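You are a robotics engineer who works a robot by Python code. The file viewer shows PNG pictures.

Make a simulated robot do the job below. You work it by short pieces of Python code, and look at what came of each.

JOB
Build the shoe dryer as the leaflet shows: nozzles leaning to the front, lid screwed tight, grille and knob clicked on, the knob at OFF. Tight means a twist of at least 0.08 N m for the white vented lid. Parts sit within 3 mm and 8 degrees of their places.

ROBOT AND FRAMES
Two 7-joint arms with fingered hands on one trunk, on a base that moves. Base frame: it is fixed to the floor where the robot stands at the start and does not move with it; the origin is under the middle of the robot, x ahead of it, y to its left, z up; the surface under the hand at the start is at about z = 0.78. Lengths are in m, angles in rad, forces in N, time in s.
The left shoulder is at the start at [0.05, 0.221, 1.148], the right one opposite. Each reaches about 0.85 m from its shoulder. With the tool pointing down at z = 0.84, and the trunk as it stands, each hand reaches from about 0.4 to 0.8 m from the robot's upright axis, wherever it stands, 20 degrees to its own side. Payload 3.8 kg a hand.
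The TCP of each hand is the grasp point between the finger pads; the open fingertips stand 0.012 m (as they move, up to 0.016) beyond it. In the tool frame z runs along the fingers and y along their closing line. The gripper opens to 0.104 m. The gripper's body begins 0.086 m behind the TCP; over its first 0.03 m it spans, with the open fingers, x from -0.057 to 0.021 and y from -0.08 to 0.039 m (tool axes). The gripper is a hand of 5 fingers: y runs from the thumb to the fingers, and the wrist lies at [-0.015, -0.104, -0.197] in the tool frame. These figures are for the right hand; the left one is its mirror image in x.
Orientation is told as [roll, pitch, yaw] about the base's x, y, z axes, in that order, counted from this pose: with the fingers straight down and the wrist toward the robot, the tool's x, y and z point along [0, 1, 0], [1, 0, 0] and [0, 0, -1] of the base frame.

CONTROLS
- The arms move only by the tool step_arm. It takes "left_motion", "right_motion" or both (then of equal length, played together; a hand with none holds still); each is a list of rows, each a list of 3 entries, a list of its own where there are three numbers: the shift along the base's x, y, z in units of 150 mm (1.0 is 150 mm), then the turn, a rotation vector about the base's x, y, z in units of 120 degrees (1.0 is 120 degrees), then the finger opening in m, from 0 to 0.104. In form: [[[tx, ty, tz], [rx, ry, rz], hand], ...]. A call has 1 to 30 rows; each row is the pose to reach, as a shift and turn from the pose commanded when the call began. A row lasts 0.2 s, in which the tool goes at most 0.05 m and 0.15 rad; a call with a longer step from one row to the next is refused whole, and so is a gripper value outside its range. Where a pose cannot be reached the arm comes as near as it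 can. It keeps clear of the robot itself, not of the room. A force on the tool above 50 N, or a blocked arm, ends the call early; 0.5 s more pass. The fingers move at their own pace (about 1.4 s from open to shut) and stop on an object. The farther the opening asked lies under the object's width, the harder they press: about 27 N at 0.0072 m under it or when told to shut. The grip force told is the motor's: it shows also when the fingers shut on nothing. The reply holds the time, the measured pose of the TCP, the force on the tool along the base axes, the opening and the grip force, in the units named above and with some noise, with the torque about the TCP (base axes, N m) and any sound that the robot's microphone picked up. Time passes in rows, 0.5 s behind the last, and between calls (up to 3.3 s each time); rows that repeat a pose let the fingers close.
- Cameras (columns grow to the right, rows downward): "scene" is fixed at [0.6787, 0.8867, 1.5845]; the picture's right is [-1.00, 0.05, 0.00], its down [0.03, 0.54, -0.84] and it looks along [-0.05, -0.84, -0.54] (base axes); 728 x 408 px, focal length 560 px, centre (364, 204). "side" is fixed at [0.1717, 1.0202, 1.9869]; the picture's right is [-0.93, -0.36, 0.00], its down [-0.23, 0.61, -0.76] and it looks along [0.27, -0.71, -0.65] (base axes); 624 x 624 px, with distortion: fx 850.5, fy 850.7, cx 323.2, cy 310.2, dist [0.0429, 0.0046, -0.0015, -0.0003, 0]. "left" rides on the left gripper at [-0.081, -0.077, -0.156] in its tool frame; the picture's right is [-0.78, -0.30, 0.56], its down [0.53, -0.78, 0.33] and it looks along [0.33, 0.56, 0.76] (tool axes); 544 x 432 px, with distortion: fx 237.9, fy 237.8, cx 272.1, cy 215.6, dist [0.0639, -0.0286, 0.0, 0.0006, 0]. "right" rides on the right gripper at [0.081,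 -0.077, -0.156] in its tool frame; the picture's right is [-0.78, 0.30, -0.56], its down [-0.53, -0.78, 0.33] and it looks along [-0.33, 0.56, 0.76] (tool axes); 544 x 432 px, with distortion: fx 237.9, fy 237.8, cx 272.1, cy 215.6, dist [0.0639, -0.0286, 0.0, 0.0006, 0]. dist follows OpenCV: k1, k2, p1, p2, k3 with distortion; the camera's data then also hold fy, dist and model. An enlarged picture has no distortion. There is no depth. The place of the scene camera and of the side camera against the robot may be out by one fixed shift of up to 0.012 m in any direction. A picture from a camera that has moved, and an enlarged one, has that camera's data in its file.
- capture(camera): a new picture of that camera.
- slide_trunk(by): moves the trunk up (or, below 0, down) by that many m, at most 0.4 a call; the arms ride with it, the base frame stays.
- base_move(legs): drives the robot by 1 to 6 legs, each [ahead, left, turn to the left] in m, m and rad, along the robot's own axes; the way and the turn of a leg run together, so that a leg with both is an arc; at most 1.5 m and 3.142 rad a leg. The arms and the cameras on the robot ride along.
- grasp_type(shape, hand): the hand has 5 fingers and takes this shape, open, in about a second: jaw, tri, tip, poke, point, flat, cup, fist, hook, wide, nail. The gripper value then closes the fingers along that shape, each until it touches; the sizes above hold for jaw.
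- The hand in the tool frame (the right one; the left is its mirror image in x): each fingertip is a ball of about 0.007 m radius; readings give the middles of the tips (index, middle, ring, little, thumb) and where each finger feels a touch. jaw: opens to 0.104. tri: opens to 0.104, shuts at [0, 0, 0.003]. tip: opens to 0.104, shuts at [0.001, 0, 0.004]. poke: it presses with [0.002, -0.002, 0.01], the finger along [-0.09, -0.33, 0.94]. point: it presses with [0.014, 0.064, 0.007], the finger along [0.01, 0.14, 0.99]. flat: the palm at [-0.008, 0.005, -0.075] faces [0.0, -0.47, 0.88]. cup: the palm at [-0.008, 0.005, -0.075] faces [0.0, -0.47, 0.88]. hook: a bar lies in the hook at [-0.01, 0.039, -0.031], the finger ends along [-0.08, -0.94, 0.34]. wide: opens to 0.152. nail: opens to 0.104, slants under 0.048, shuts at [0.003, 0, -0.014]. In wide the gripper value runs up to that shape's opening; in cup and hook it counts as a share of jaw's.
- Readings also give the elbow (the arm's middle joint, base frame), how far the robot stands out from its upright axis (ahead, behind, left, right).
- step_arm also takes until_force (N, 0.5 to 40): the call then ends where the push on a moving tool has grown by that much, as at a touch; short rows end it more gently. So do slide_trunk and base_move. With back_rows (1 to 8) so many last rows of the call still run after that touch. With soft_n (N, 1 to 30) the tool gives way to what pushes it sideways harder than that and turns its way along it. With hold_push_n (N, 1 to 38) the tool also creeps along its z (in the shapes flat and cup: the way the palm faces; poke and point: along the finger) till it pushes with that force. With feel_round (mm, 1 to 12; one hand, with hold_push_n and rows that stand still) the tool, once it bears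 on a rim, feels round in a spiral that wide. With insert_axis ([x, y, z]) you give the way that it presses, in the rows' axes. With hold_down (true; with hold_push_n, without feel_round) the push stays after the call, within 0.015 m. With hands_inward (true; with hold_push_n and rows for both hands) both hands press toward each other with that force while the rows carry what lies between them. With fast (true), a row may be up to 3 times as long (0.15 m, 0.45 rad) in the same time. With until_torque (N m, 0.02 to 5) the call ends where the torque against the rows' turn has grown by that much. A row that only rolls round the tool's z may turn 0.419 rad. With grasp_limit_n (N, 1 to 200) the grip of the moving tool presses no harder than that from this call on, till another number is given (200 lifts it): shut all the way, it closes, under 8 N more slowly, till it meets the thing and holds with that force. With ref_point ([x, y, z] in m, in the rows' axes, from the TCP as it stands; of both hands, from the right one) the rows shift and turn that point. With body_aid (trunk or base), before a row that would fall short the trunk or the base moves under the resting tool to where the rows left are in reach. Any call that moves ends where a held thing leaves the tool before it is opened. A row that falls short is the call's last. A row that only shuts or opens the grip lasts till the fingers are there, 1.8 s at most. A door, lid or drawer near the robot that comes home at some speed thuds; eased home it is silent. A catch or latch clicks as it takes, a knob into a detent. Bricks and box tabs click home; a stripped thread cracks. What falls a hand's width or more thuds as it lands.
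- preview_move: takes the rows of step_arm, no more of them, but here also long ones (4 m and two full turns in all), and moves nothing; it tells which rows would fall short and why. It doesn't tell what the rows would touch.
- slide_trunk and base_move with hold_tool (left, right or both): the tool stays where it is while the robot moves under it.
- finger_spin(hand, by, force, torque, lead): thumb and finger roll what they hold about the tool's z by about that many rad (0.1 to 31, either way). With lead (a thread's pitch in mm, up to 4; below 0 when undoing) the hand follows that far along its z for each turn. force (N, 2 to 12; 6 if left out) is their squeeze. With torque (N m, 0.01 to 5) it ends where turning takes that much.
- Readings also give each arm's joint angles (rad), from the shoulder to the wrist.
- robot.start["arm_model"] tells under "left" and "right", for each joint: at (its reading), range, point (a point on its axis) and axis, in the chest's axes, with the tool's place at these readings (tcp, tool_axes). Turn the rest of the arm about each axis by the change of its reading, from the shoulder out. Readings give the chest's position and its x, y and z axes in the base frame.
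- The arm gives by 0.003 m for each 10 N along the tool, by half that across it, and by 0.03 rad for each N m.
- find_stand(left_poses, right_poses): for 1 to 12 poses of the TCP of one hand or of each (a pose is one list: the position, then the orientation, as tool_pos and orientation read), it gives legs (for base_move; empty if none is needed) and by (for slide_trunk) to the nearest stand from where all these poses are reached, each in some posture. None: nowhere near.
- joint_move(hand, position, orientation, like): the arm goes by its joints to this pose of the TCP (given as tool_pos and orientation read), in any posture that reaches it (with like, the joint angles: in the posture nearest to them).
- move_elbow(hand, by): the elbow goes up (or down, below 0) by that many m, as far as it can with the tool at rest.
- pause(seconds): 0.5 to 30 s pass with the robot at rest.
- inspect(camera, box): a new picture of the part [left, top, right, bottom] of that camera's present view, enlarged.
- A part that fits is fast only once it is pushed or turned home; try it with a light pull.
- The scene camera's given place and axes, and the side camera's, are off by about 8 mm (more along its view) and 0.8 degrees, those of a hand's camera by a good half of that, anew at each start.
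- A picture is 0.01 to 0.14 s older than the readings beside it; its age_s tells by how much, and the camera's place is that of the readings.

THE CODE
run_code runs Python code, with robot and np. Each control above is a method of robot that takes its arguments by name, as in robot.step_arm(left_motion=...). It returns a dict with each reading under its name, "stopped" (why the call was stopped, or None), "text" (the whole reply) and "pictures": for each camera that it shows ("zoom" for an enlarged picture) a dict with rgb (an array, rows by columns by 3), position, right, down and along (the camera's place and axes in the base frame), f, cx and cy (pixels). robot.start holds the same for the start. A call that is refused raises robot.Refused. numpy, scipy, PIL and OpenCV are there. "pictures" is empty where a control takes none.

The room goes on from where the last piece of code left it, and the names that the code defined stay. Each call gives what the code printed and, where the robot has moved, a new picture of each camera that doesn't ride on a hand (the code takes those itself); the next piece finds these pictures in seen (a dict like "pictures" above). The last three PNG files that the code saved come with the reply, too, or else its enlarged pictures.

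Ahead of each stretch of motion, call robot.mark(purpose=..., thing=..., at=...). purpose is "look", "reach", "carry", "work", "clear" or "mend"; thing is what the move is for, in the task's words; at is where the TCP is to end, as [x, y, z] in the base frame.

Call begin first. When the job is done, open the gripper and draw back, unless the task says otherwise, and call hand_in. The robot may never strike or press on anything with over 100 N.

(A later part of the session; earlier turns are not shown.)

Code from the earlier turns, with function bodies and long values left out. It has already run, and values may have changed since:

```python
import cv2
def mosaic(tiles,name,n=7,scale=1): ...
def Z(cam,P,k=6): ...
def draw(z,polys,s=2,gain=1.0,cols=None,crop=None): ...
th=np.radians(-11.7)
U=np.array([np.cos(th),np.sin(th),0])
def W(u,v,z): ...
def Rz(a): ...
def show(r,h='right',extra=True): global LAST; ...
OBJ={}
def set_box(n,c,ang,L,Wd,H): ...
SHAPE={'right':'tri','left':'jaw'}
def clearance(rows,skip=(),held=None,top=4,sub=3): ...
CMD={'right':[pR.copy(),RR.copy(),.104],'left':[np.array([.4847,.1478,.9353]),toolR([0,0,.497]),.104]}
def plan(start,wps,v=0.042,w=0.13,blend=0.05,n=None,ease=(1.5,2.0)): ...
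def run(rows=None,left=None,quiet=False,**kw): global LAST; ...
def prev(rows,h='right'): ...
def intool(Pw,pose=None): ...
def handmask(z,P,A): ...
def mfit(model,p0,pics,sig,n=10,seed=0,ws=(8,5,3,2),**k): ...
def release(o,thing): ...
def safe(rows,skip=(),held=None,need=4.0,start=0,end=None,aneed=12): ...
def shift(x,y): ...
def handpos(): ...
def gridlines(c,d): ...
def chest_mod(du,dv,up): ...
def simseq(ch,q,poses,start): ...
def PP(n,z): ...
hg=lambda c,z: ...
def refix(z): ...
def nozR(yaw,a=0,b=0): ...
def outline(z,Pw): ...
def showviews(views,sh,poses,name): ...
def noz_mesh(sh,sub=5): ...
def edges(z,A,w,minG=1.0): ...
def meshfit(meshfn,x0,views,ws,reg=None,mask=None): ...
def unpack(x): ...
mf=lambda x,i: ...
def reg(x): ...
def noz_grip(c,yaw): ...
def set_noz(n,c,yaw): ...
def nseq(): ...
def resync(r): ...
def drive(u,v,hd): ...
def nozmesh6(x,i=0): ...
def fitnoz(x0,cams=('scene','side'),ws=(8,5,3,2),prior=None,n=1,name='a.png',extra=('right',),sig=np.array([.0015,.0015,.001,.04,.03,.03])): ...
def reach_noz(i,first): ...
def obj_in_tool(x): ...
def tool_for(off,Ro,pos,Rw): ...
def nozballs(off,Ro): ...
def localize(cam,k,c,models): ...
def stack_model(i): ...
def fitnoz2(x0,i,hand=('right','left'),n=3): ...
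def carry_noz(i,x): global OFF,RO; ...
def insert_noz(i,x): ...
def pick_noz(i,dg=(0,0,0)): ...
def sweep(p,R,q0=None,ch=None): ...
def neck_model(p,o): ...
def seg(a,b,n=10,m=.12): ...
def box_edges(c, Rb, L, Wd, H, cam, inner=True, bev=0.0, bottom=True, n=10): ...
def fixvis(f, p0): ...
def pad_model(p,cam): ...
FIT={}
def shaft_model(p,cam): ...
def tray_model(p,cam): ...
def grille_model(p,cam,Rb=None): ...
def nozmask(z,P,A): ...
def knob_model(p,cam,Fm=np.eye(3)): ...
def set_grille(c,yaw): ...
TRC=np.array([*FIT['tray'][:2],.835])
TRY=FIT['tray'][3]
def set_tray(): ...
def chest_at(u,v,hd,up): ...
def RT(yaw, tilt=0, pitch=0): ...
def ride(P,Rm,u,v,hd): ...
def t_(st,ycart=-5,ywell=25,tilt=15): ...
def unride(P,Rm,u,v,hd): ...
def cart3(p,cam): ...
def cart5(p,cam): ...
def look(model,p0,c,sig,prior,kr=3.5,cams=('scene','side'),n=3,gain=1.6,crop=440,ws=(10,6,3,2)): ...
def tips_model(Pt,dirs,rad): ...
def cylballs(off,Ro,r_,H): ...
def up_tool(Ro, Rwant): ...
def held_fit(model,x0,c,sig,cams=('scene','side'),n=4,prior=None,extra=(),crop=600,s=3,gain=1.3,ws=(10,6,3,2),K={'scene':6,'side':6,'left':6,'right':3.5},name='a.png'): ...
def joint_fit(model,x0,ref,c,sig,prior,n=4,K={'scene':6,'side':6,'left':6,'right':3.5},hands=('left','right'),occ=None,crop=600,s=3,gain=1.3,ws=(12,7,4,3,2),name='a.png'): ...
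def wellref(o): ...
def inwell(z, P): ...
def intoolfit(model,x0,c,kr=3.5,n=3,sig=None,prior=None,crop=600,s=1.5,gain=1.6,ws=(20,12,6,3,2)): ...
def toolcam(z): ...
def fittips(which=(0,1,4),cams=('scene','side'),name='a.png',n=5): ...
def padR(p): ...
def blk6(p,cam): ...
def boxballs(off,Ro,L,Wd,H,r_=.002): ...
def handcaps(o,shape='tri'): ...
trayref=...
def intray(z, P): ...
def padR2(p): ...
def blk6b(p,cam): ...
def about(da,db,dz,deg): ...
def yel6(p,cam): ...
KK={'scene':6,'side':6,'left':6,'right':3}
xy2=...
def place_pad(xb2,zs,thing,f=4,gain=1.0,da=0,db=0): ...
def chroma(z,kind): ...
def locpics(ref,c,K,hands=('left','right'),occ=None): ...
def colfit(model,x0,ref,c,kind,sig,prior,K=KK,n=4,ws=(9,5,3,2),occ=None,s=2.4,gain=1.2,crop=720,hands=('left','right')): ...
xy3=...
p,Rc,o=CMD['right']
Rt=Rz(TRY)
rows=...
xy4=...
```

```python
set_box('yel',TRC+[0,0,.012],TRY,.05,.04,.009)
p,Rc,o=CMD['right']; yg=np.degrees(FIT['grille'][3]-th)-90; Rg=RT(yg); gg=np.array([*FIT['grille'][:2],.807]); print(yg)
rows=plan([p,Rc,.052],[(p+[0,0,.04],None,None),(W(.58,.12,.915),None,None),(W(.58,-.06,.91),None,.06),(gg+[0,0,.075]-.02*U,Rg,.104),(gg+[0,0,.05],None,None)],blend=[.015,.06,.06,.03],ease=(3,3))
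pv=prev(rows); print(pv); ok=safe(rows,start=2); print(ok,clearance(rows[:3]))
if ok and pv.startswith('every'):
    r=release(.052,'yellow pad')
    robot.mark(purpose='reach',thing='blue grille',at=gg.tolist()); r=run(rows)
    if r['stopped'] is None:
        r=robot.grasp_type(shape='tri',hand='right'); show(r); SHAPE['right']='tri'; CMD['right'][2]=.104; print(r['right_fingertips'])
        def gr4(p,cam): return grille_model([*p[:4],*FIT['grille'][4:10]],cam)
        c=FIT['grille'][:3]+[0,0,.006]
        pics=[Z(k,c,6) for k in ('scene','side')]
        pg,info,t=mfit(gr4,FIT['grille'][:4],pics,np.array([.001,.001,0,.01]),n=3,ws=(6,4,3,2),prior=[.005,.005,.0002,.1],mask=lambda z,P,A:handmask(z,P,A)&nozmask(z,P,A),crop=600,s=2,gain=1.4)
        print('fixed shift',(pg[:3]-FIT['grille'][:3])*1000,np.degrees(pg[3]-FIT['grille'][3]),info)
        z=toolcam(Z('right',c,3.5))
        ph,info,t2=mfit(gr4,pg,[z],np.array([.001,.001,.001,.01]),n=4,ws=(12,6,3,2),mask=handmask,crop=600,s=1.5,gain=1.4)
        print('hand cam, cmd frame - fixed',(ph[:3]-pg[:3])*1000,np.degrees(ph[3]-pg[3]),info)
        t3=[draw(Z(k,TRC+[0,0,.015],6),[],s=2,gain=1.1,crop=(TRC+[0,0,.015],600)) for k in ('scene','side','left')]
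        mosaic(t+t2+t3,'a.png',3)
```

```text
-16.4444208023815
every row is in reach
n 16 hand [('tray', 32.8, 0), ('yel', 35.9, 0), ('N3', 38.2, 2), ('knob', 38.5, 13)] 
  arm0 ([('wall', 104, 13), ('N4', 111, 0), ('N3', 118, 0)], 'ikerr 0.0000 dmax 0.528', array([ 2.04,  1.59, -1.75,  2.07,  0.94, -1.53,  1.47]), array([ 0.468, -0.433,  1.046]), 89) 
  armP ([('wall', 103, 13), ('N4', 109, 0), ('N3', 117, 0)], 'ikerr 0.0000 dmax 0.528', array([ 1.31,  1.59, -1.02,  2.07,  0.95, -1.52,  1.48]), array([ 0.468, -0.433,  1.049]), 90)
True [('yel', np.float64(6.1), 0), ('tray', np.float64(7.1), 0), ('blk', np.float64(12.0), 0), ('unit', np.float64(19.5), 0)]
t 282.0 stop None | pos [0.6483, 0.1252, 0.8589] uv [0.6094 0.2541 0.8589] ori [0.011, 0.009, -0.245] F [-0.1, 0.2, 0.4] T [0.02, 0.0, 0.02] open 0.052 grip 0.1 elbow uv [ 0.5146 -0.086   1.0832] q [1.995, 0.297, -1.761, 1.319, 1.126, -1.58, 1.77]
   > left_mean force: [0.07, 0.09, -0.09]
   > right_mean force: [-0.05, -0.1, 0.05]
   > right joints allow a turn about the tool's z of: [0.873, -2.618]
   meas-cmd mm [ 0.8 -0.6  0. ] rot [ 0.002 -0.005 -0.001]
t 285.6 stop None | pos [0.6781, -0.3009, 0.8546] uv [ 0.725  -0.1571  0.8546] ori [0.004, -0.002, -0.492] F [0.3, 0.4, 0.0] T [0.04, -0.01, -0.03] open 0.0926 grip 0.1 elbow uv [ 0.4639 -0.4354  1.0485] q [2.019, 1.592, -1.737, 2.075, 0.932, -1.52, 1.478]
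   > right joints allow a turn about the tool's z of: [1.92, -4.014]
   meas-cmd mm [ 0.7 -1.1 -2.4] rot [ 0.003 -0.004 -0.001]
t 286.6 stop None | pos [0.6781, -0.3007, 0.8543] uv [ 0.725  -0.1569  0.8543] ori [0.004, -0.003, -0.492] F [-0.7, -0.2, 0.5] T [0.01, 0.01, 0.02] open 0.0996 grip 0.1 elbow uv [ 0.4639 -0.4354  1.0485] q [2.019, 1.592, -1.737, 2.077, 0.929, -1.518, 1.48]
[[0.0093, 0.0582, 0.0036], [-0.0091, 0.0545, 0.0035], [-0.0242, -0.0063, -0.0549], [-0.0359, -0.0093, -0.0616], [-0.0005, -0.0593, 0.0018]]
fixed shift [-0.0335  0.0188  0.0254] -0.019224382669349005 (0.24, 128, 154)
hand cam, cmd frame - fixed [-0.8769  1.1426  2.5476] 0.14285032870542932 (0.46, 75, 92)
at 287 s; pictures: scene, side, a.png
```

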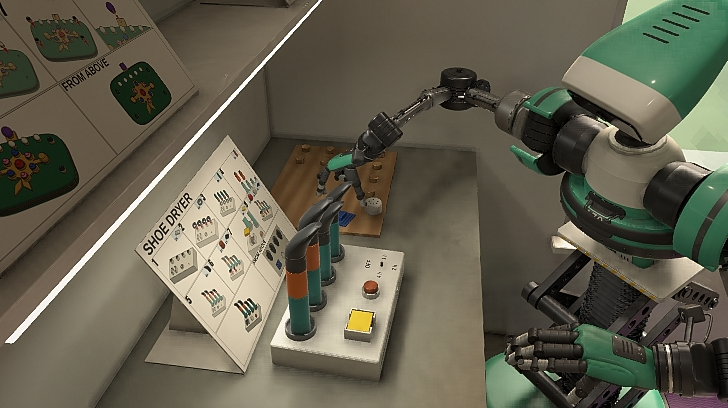

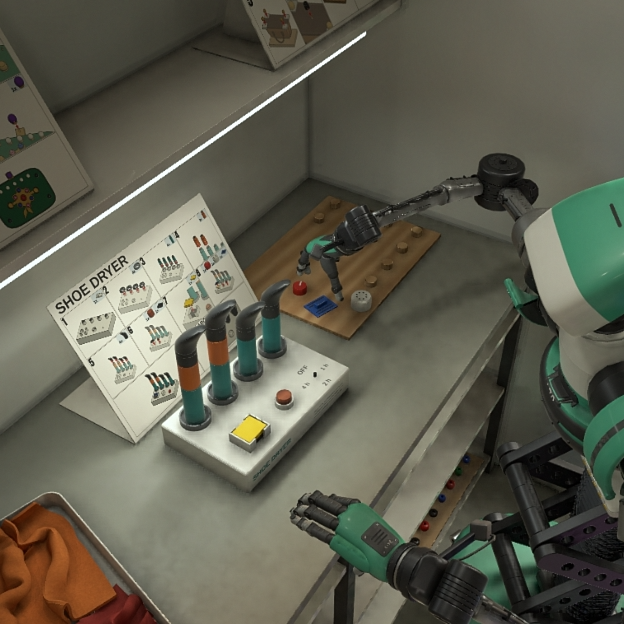

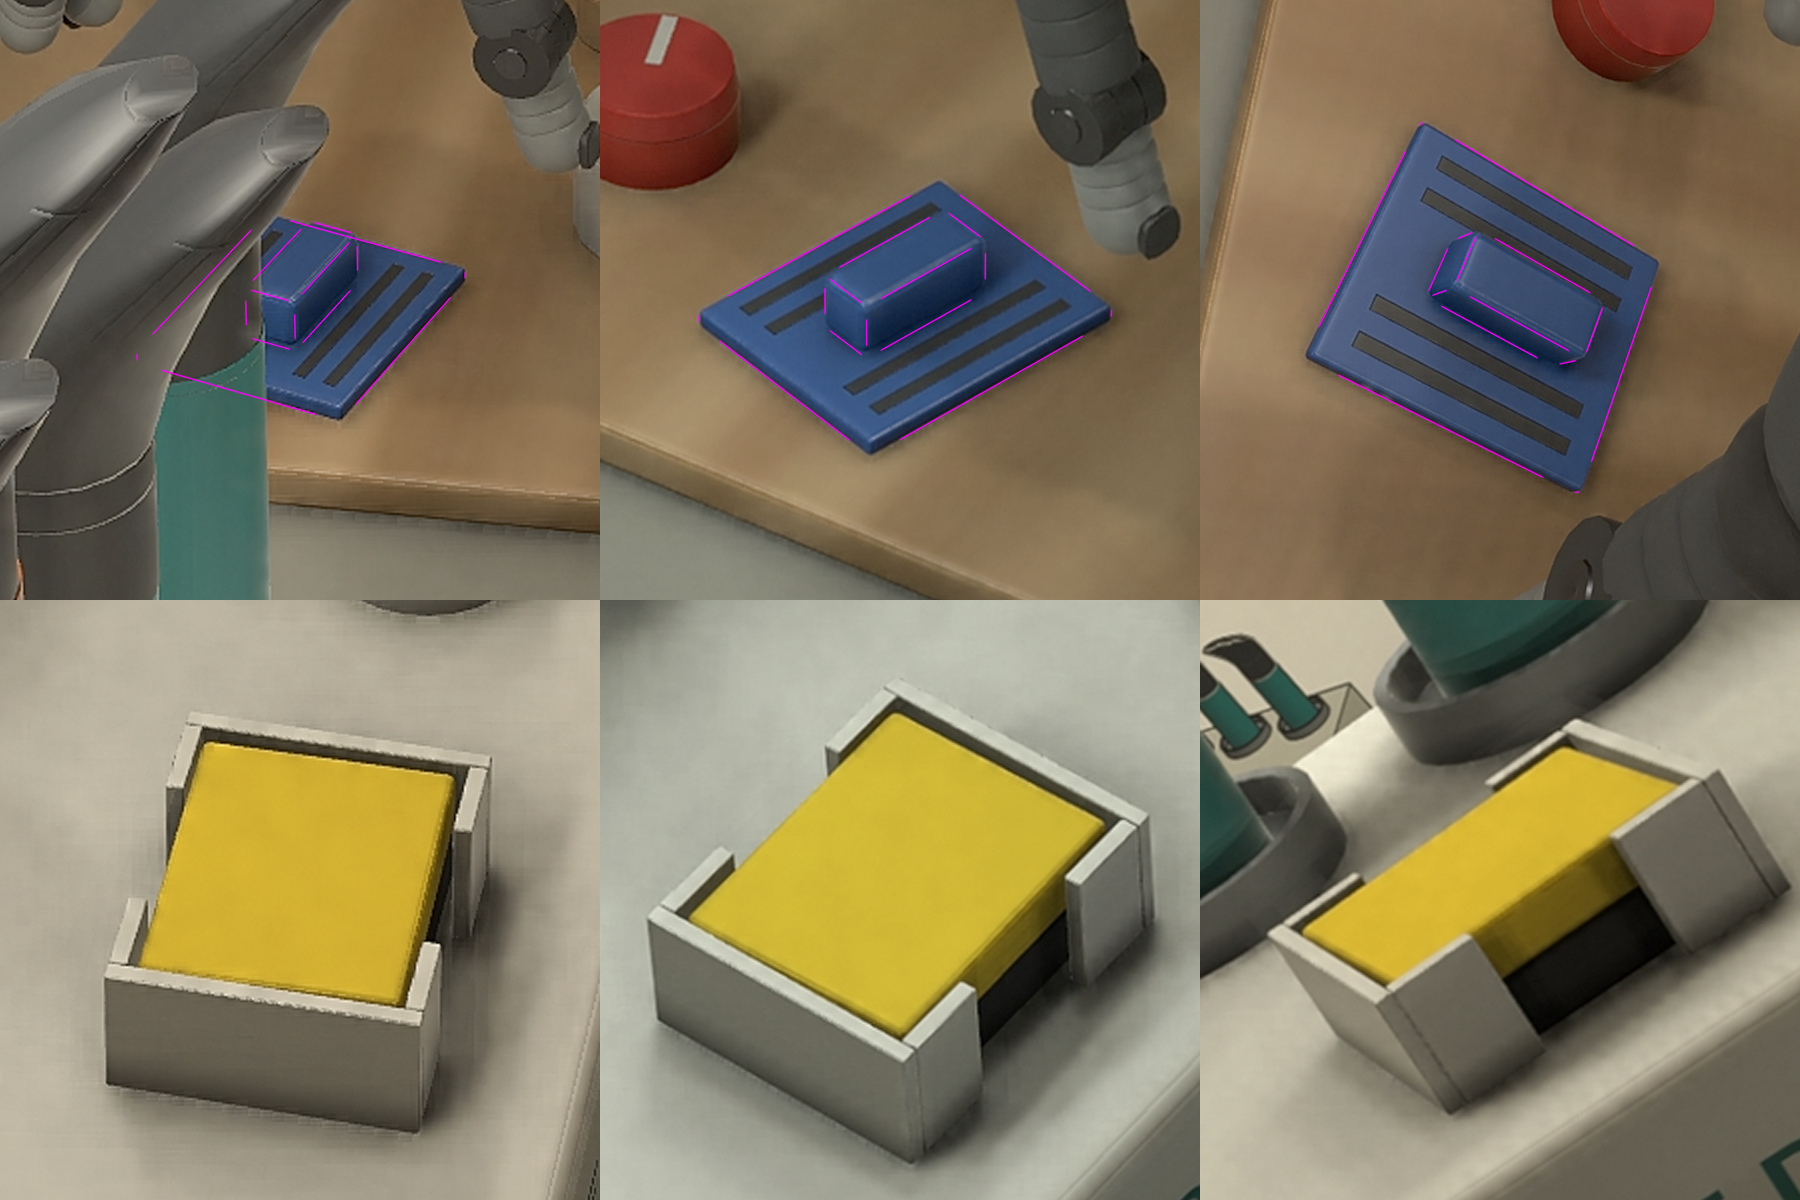

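```python
CMD['right'][0]=CMD['right'][0]+np.array([.0008,-.0011,-.0025])
g=np.array([*pg[:2],.8068])+.0004*Rg[:,1]
rows=plan(CMD['right'],[(g+[0,0,.02],Rg,.03),(g,None,.028)],v=.008,blend=.004,ease=(1,2))
print(len(rows),[round(r_[2],3) for r_ in rows],safe(rows,skip=('grille',)))
robot.mark(purpose='reach',thing='blue grille',at=g.tolist())
r=run(rows,until_force=3); print(r['right_fingertips'])
z=toolcam(Z('right',c,3.5))
ph,info,t2=mfit(gr4,pg,[z],np.array([.001,.001,.001,.01]),n=4,ws=(12,6,3,2),mask=handmask,crop=600,s=1.5,gain=1.4)
print('grille in tool',intool(ph[:3])*1000,info)
mosaic([draw(Z(k,c,6),[],s=2.5,gain=1.5,crop=(c,600)) for k in ('scene','side')]+t2,'a.png',3)
```

```text
n 9 hand [('board', 5.8, 8), ('ghandle', 6.6, 8), ('table', 15.3, 8), ('knob', 15.7, 8)] 
  arm0 ([('wall', 107, 0), ('N4', 150, 7), ('lid', 163, 8)], 'ikerr 0.0000 dmax 0.370', array([ 1.93,  1.58, -1.79,  2.06,  0.86, -1.42,  1.56]), array([ 0.47 , -0.432,  1.043]), 93) 
  armP ([('wall', 107, 0), ('N4', 150, 7), ('lid', 163, 8)], 'ikerr 0.0000 dmax 0.370', array([ 1.6 ,  1.58, -1.47,  2.06,  0.86, -1.42,  1.56]), array([ 0.47 , -0.432,  1.044]), 93)
9 [0.096, 0.08, 0.065, 0.049, 0.034, 0.029, 0.029, 0.028, 0.028] True
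t 289.3 stop None | pos [0.6773, -0.3004, 0.8093] uv [ 0.7241 -0.1568  0.8093] ori [0.004, -0.003, -0.492] F [-0.7, 0.5, 0.4] T [0.0, 0.0, -0.03] open 0.0275 grip 0.0 elbow uv [ 0.4687 -0.4301  1.0422] q [1.929, 1.581, -1.787, 2.068, 0.857, -1.424, 1.562]
   > right joints allow a turn about the tool's z of: [1.745, -4.014]
   meas-cmd mm [-0.4 -0.4  2.5] rot [ 0.002 -0.005 -0.001]
[[0.0092, 0.0213, 0.0035], [-0.009, 0.0208, 0.0045], [-0.0242, -0.0063, -0.0549], [-0.0376, -0.009, -0.0618], [-0.0001, -0.0214, 0.0033]]
grille in tool [-0.225  -0.3259 18.9157] (0.49, 53, 73)
at 289 s; pictures: scene, side, a.png
```

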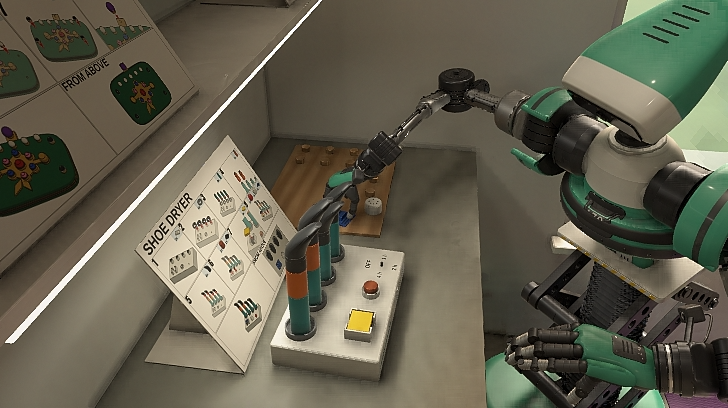

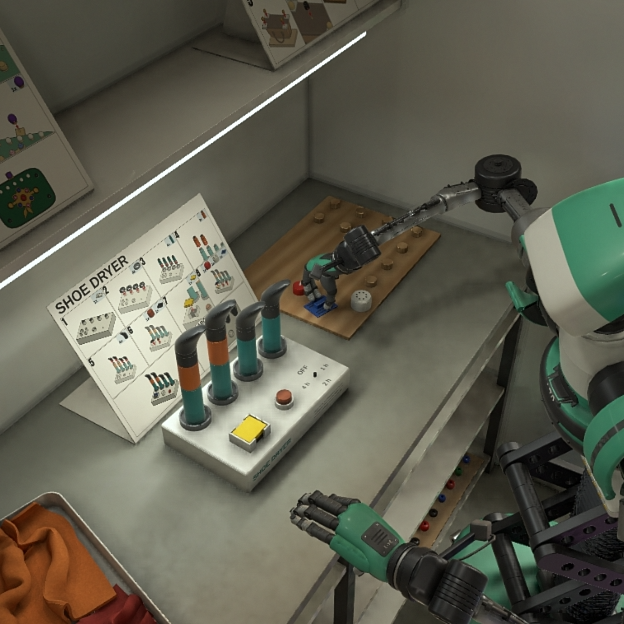

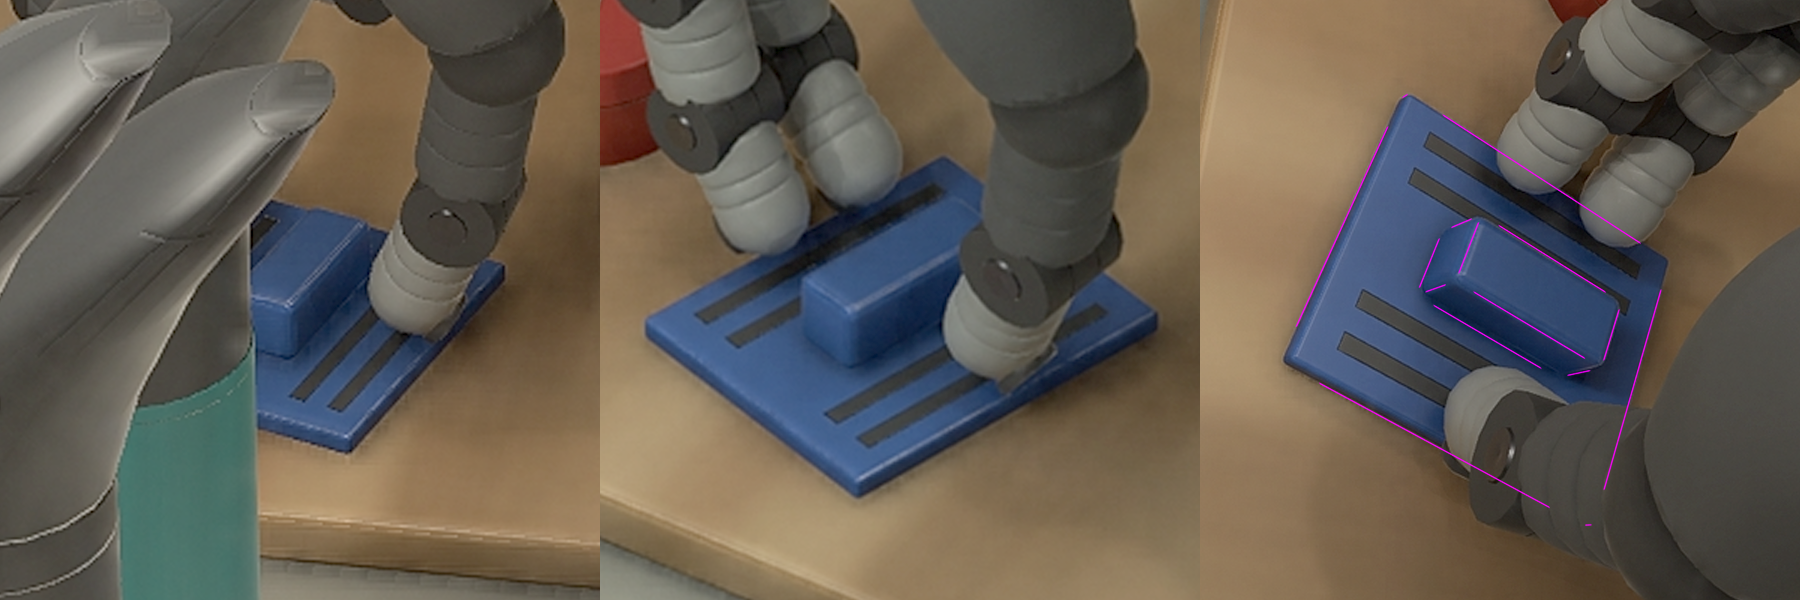

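```python
g2=g-[0,0,.0022]
r=run([[g2,Rg,.024],[g2,Rg,.0]],grasp_limit_n=15); print(r['right_fingertips'])
def gr6(p,cam): return grille_model([*p[:4],*FIT['grille'][4:10]],cam,padR2(p))
pics=[Z(k,c,6) for k in ('scene','side')]
xg,info,t=mfit(gr6,[*pg,0,0],pics,np.array([.001,.001,.0005,.01,.02,.02]),n=4,ws=(8,5,3,2),prior=[.005,.005,.001,.1,.1,.1],mask=lambda z,P,A:handmask(z,P,A)&nozmask(z,P,A),crop=600,s=2.5,gain=1.5)
print((xg[:3]-pg[:3])*1000,np.degrees(xg[3]-pg[3]),xg[4:],info)
z=toolcam(Z('right',c,3.5))
ph,info,t2=mfit(gr6,xg,[z],np.array([.001,.001,.001,.01,.01,.01]),n=4,ws=(12,6,3,2),prior=[.005]*3+[.1,.02,.02],mask=handmask,crop=600,s=1.5,gain=1.4)
print('grille in tool',intool(ph[:3])*1000,np.degrees(ph[3]-pg[3]),ph[4:],info); mosaic(t+t2,'a.png',3)
```

```text
t 291.0 stop None | pos [0.6771, -0.2997, 0.807] uv [ 0.7238 -0.1562  0.807 ] ori [0.004, -0.003, -0.492] F [-0.8, -0.5, -1.1] T [0.01, -0.01, 0.01] open 0.0079 grip 15.3 elbow uv [ 0.4687 -0.4301  1.0422] q [1.923, 1.58, -1.789, 2.068, 0.853, -1.419, 1.566]
   > right_touch: [[0.009, 0.006, 0.0051], [-0.0088, 0.0059, 0.0033], -, -, [0.0001, -0.006, 0.0033]]
   > right joints allow a turn about the tool's z of: [1.745, -4.014]
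   meas-cmd mm [-0.6  0.3  2.4] rot [ 0.002 -0.005 -0.001]
[[0.0092, 0.0097, 0.0036], [-0.0086, 0.0109, 0.0041], [-0.0249, -0.0075, -0.0598], [-0.0364, -0.0075, -0.0651], [-0.0004, -0.0104, 0.003]]
[-0.2661 -0.0723  0.5321] 0.13137703964041492 [-0.0043  0.0169] (0.29, 79, 106)
grille in tool [-1.1404  0.0732 17.1284] 0.010734596226209038 [-0.0155  0.0074] (0.24, 60, 68)
at 291 s; pictures: scene, side, a.png
```

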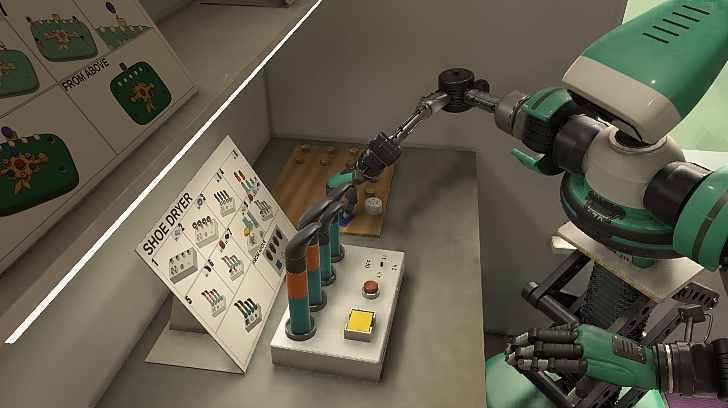

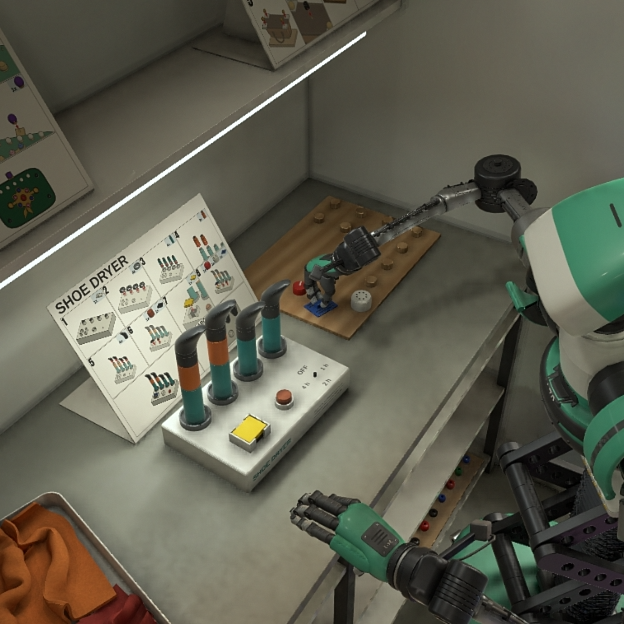

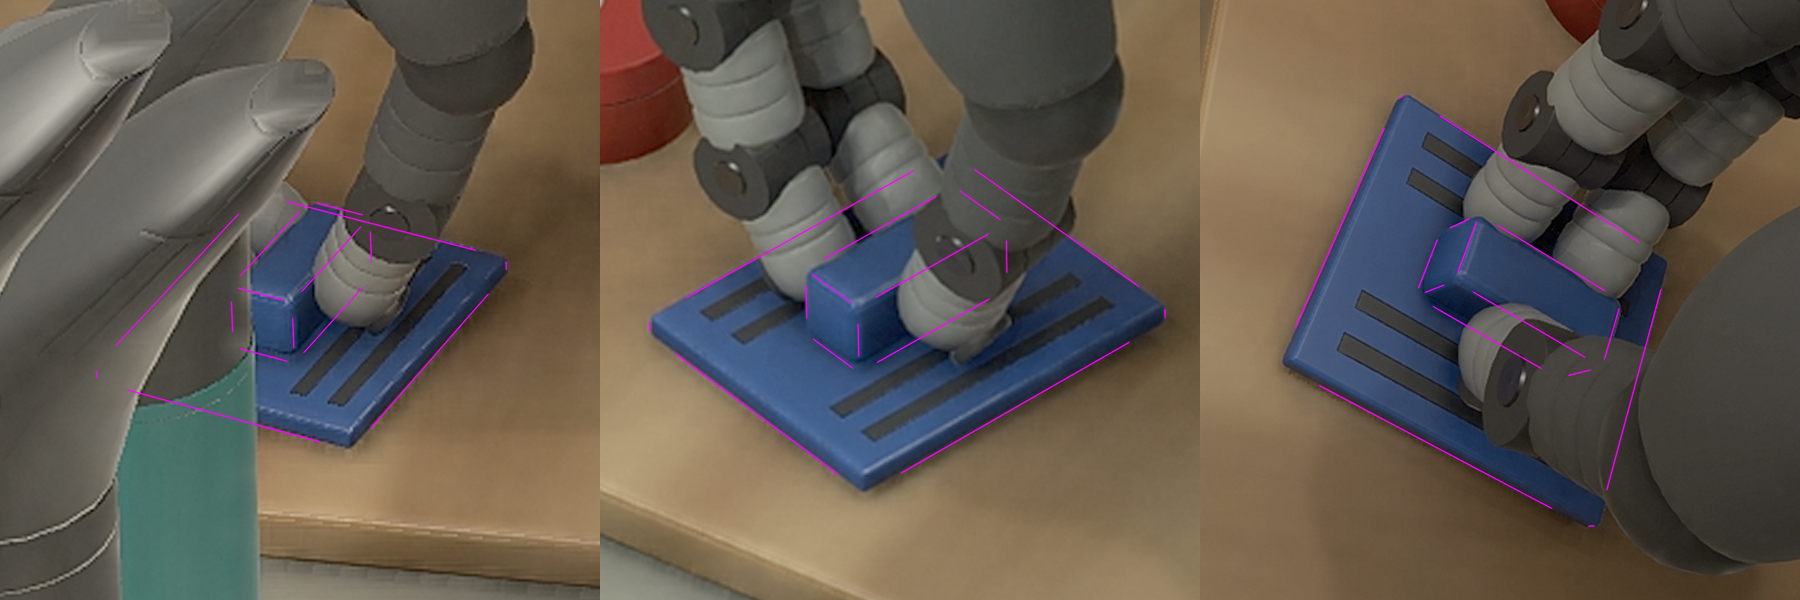

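```python
p,Rc,o=CMD['right']
OFF=Rc.T@(xg[:3]-p); RO=Rc.T@padR2(xg); print(OFF*1000)
OBJ.pop('grille',None); OBJ.pop('ghandle',None)
H1,R1=tool_for(OFF,RO,TRC+[0,0,.0285],Rz(TRY))
rows=plan(CMD['right'],[(p+[0,0,.07],None,None),(W(.585,-.05,.92),None,None),(H1+[0,0,.03]-.015*U,R1,None),(H1+[0,0,.008],None,None),(H1,None,None)],blend=[.03,.07,.03,.004],ease=(3,5),v=.04)
pv=prev(rows); print(pv); ok=safe(rows,held=boxballs(OFF,RO,.058,.048,.004),start=2); print(ok)
def plate6(p,cam): return box_edges(p[:3],padR2(p),*FIT['grille'][4:7],cam,inner=False)
def trayref2(o):
    c=TRC; Rb_=Rz(TRY); L,Wd,H,t,t2,g_=FIT['tray'][4:10]; P=lambda a,b,z:c+Rb_@np.array([a,b,z]); H=.017
    out=[seg(P(L/2,-Wd/2,0),P(L/2,Wd/2,0),12,.05),seg(P(L/2,-Wd/2,0),P(L/2,-Wd/2,H),7)]
    for s in (-1,1): out+=[seg(P(s*g_/2,Wd/2,0),P(s*g_/2,Wd/2,H),6),seg(P(s*g_/2,Wd/2,0),P(s*(L/2),Wd/2,0),6)]
    return out+[seg(P(-L/2,Wd/2,0),P(-L/2,Wd/2,H),6)]
if ok and pv.startswith('every'):
    robot.mark(purpose='carry',thing='blue grille',at=(H1-[0,0,.005]).tolist()); r=run(rows); print(r['right_fingertips'])
    xg2=colfit(plate6,[*(TRC+[0,0,.0285]),TRY,0,0],trayref2,TRC+[0,0,.022],'blue',np.array([.001,.001,.001,.01,.01,.01]),[.01,.01,.01,.2,.2,.2],n=6)
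    print(Rz(TRY).T@(xg2[:3]-TRC)*1000,np.degrees(xg2[3]-TRY),np.degrees(xg2[4:]))
```

```text
[-0.1893 -0.6006 14.0551]
every row is in reach
n 19 hand [('tray', 5.5, 16), ('yel', 7.6, 16), ('blk', 16.5, 16), ('unit', 28.7, 16)] 
  arm0 ([('N4', 107, 18), ('wall', 108, 1), ('N3', 118, 18)], 'ikerr 0.0000 dmax 0.527', array([ 1.91,  0.29, -1.6 ,  1.32,  0.99, -1.69,  1.72]), array([ 0.519, -0.084,  1.068]), 93) 
  armP ([('N4', 100, 18), ('wall', 108, 1), ('N3', 113, 18)], 'ikerr 0.0000 dmax 0.527', array([ 1.74,  0.28, -1.36,  1.32,  0.76, -1.8 ,  1.62]), array([ 0.517, -0.081,  1.026]), 78)
True
t 295.2 stop None | pos [0.647, 0.1265, 0.8791] uv [0.6079 0.2551 0.8791] ori [0.006, -0.016, -0.248] F [0.2, 1.4, -0.1] T [-0.02, 0.03, 0.02] open 0.0073 grip 15.1 elbow uv [ 0.5154 -0.0857  1.0887] q [1.995, 0.29, -1.717, 1.321, 1.093, -1.632, 1.756]
   > right_touch: [[0.0094, 0.0064, 0.0034], [-0.0072, 0.0056, 0.0042], -, -, [0.0003, -0.0066, 0.0032]]
   > right joints allow a turn about the tool's z of: [0.873, -2.618]
   meas-cmd mm [-0.8 -0.6  1.5] rot [ 0.002  0.    -0.001]
[[0.0092, 0.0097, 0.0036], [-0.008, 0.0097, 0.0033], [-0.0246, -0.0039, -0.0655], [-0.037, -0.0055, -0.0707], [0.0011, -0.0114, 0.0029]]
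  loc left [ 0.4 -1.1 -0. ] (0.29, 42, 51)
  loc right [-1.3 -0.5 -1.3] (0.25, 46, 49)
  fit (0.42, 115, 142)
[ 0.2171  1.0973 27.9189] 0.08116297466068705 [0.7727 0.65  ]
at 295 s; pictures: scene, side, a.png
```

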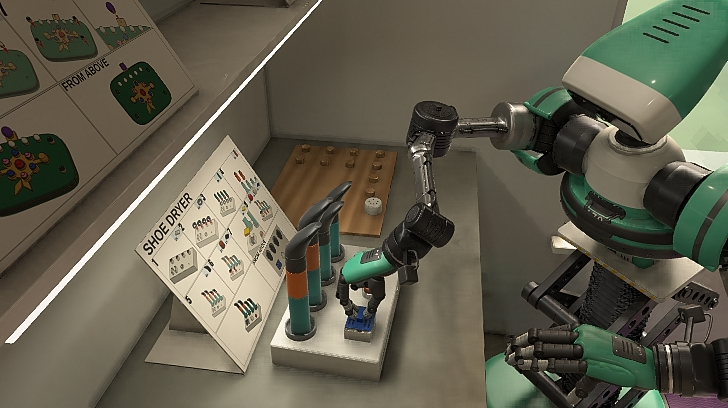

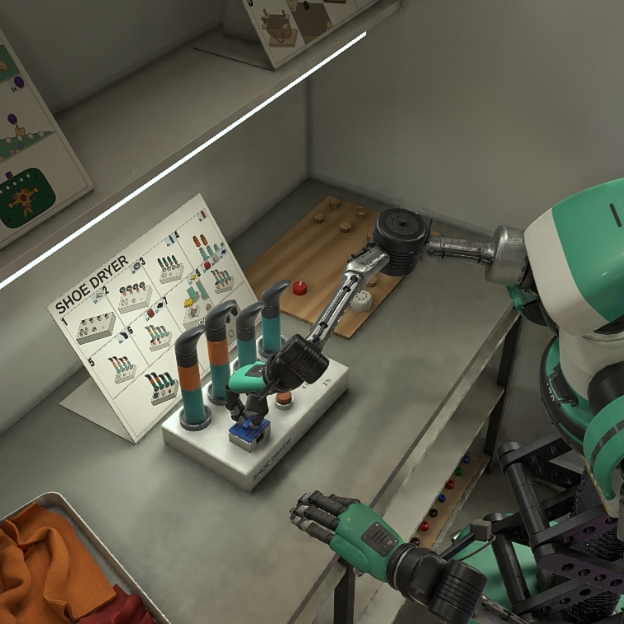

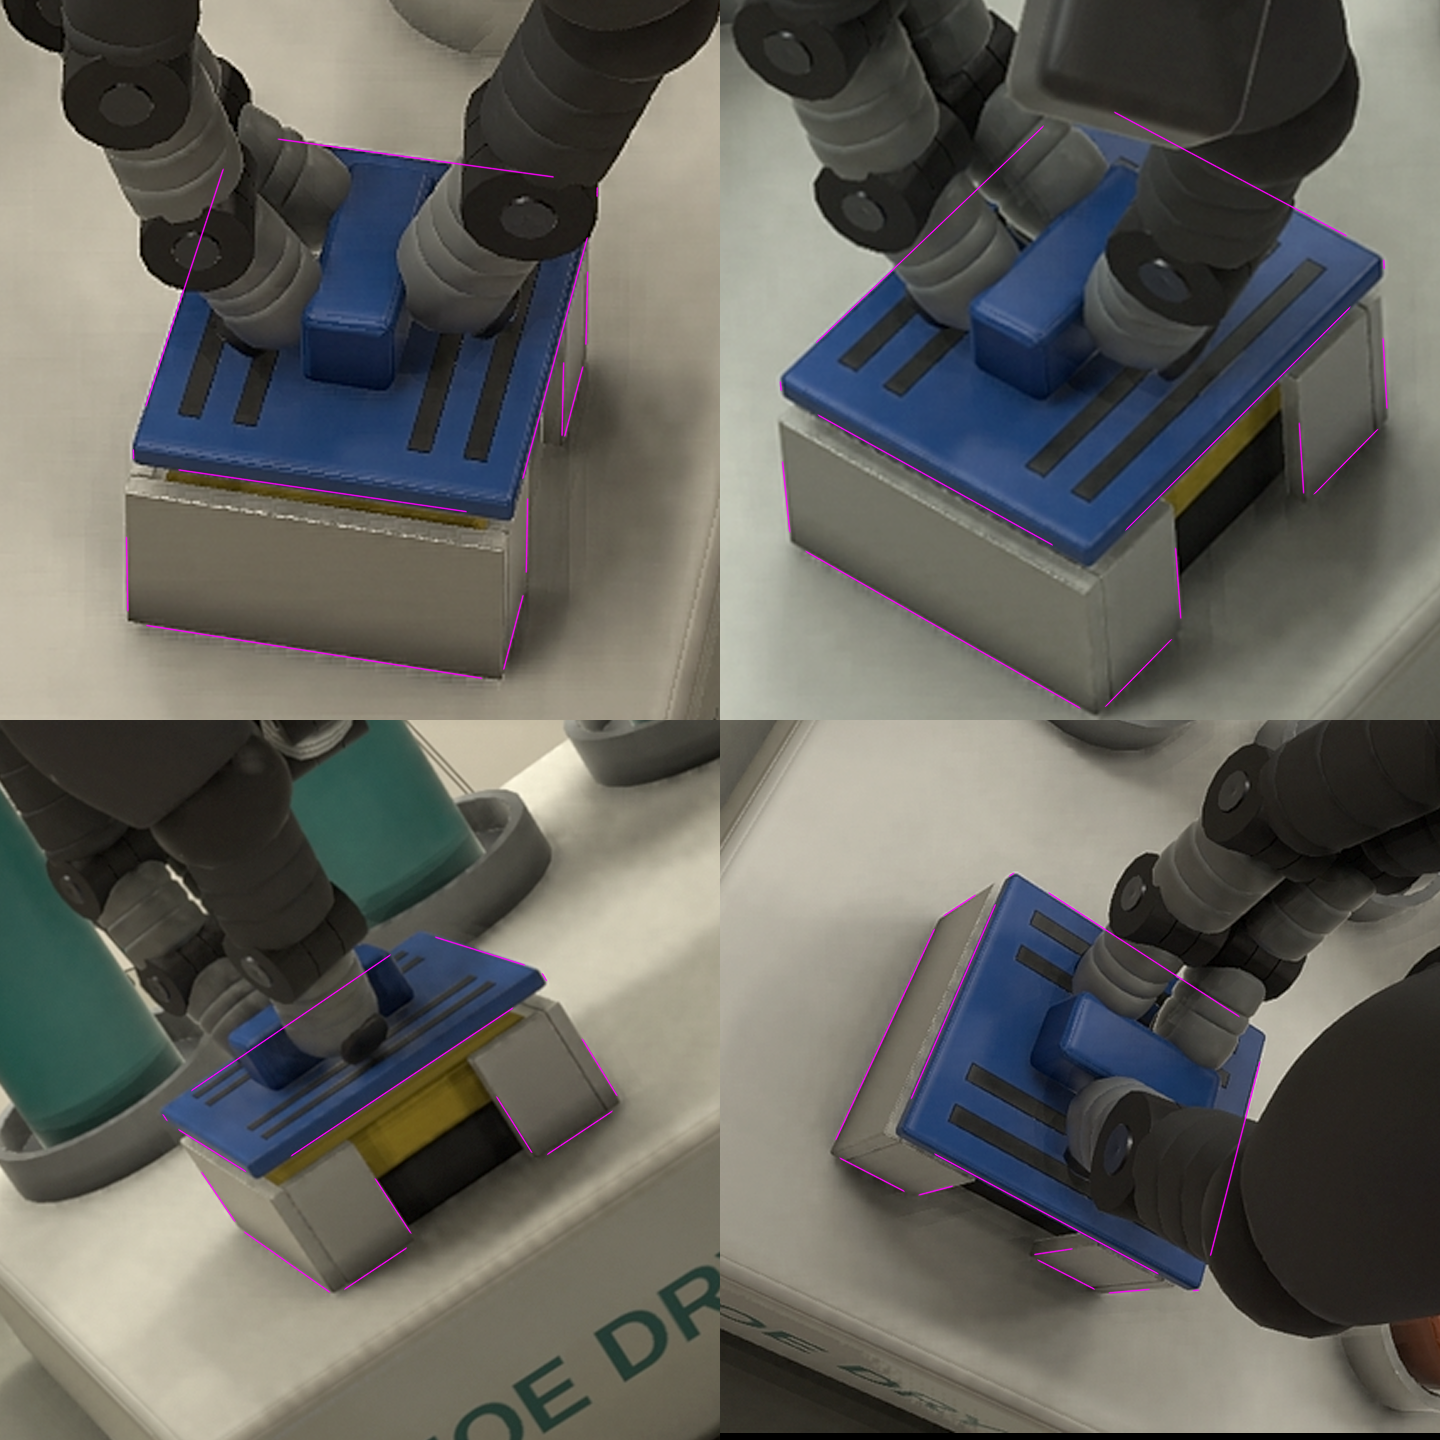

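```python
p,Rc,o=CMD['right']; OFF=Rc.T@(xg2[:3]-p); RO=Rc.T@padR2(xg2)
rows=[[*tool_for(OFF,RO,TRC+Rz(TRY)@[-.0003,0,dz],Rz(TRY)),o] for dz in (.0265,.025,.0235,.0222,.021,.020,.019,.018,.017,.016,.015,.014)]
robot.mark(purpose='work',thing='blue grille',at=rows[2][0].tolist())
r=run(rows,until_force=12); print([l for l in r['text'].split('\n') if 'sound' in l or 'click' in l or 'hear' in l]); print(r['right_fingertips'])
xg3=colfit(plate6,[*(TRC+[0,0,.0232]),TRY,0,0],trayref2,TRC+[0,0,.022],'blue',np.array([.001,.001,.001,.01,.01,.01]),[.01,.01,.01,.2,.2,.2],n=6)
print(Rz(TRY).T@(xg3[:3]-TRC)*1000,np.degrees(xg3[3]-TRY),np.degrees(xg3[4:]))
```

```text
resynced right
t 298.0 stop stopped in row 11 (right hand): the force on the tool changed by as much as was asked; the commanded pose now lies on the row's line, as far along as the tool got | pos [0.6469, 0.1259, 0.8742] uv [0.6079 0.2545 0.8742] ori [-0.011, -0.026, -0.247] F [-2.5, -0.2, 3.6] T [0.02, 0.08, 0.01] open 0.0074 grip 14.8 elbow uv [ 0.5144 -0.0818  1.0869] q [1.984, 0.278, -1.721, 1.307, 1.079, -1.637, 1.747]
   > right_touch: [[0.0088, 0.0059, 0.0041], [-0.0078, 0.0067, 0.0038], -, -, [0.0007, -0.0072, 0.0046]]
   > right joints allow a turn about the tool's z of: [0.873, -2.618]
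   > heard: snap
   > stopped in row 11 (right hand): the force on the tool changed by as much as was asked; the commanded pose now lies on the row's line, as far along as the tool got
   meas-cmd mm [0. 0. 0.] rot [0. 0. 0.]
['heard: snap']
[[0.0092, 0.0097, 0.0036], [-0.008, 0.0097, 0.0033], [-0.0246, -0.0039, -0.0655], [-0.037, -0.0055, -0.0707], [0.0011, -0.0114, 0.0029]]
  loc left [ 0.3 -0.3 -0.8] (0.28, 40, 46)
  loc right [-0.8  0.5 -0.7] (0.21, 46, 49)
  fit (0.3, 124, 146)
[-0.056  -0.0112 23.7712] 0.014907759760699378 [ 0.097  -0.0826]
at 298 s; pictures: scene, side, a.png
```

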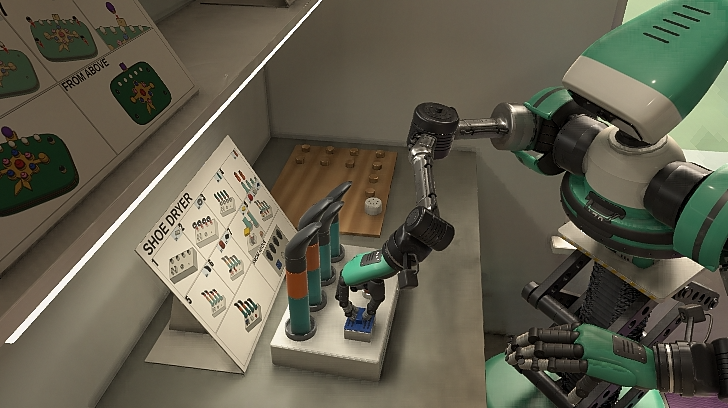

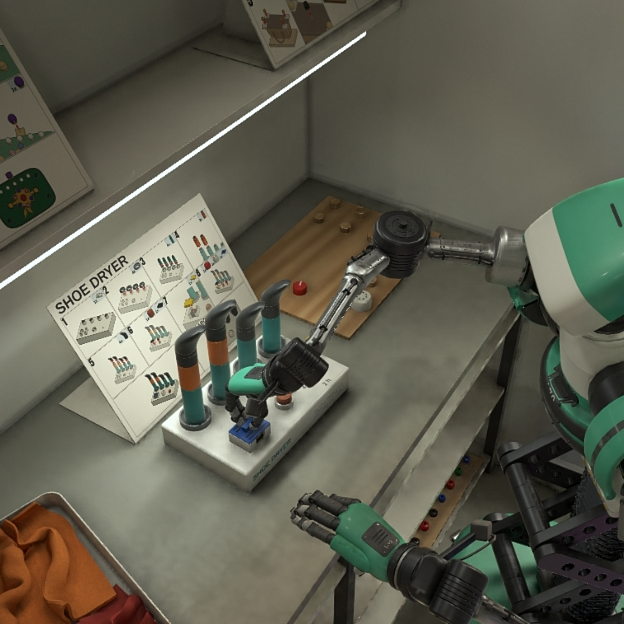

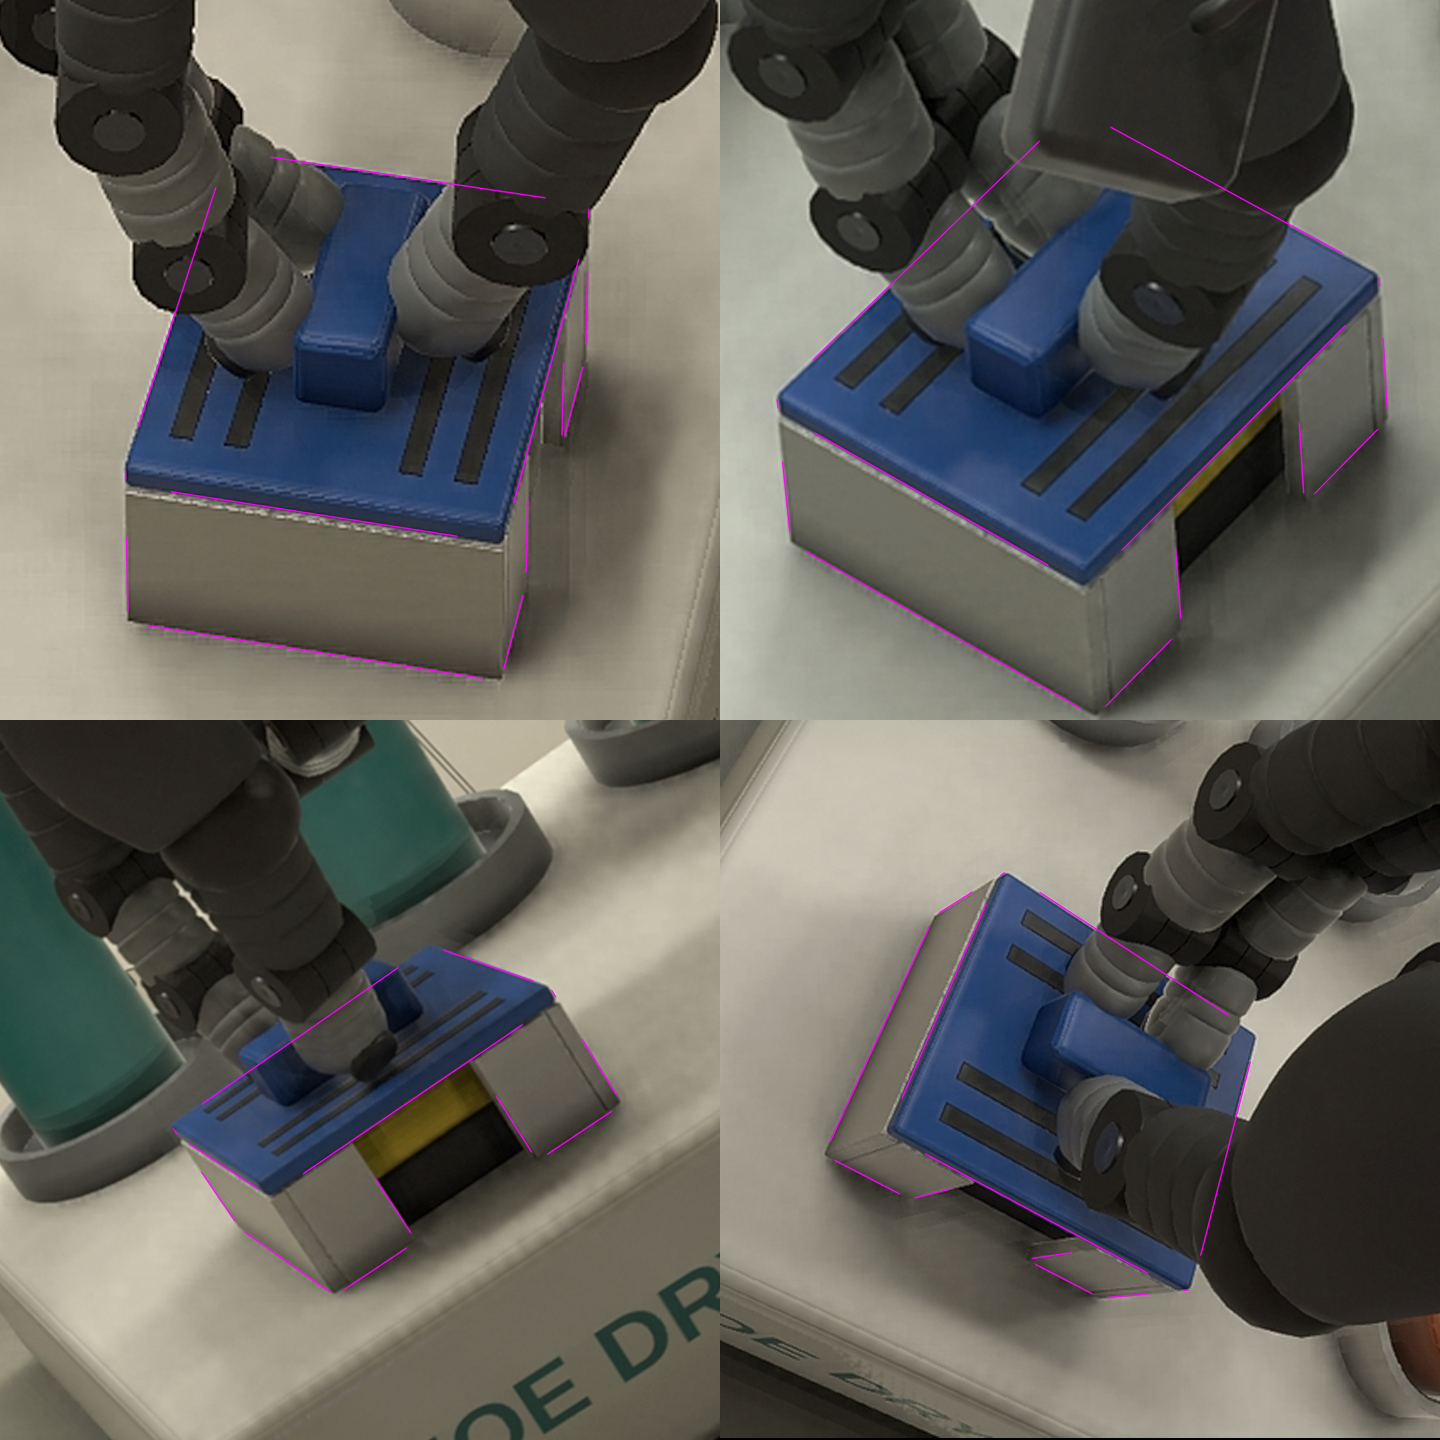

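```python
p,Rc,o=CMD['right']
rows=[[p+[0,0,dz],Rc,o] for dz in (.0012,.0024,.0034,.0034,.0034)]
robot.mark(purpose='work',thing='blue grille',at=rows[-1][0].tolist())
r=run(rows)
xg4=colfit(plate6,xg3,trayref2,TRC+[0,0,.022],'blue',np.array([.0005,.0005,.001,.01,.01,.01]),[.01,.01,.01,.2,.2,.2],n=3)
print(Rz(TRY).T@(xg4[:3]-TRC)*1000,np.degrees(xg4[3]-TRY),np.degrees(xg4[4:]))
```

```text
t 299.1 stop None | pos [0.6481, 0.1261, 0.8758] uv [0.6091 0.2549 0.8758] ori [-0.013, -0.027, -0.248] F [-2.3, -1.2, -6.1] T [0.02, 0.04, 0.0] open 0.0073 grip 15.1 elbow uv [ 0.5144 -0.0821  1.0885] q [1.986, 0.278, -1.719, 1.311, 1.079, -1.642, 1.747]
   > left_mean force: [-0.3, -0.14, -0.09]
   > right_mean force: [-1.23, -0.63, -4.8]
   > right_touch: [[0.0086, 0.0056, 0.0038], [-0.0076, 0.0057, 0.0034], -, -, [0.0015, -0.0057, 0.0026]]
   > right joints allow a turn about the tool's z of: [0.873, -2.618]
   meas-cmd mm [ 1.2  0.2 -1.8] rot [-0.002 -0.    -0.001]
  loc left [ 1.5 -1.1 -0.4] (0.22, 39, 46)
  loc right [-1.1  0.6  0.6] (0.23, 46, 51)
  fit (0.35, 119, 144)
[-0.0552 -0.0463 23.7437] 0.03964497470852779 [ 0.1199 -0.136 ]
at 299 s; pictures: scene, side, a.png
```

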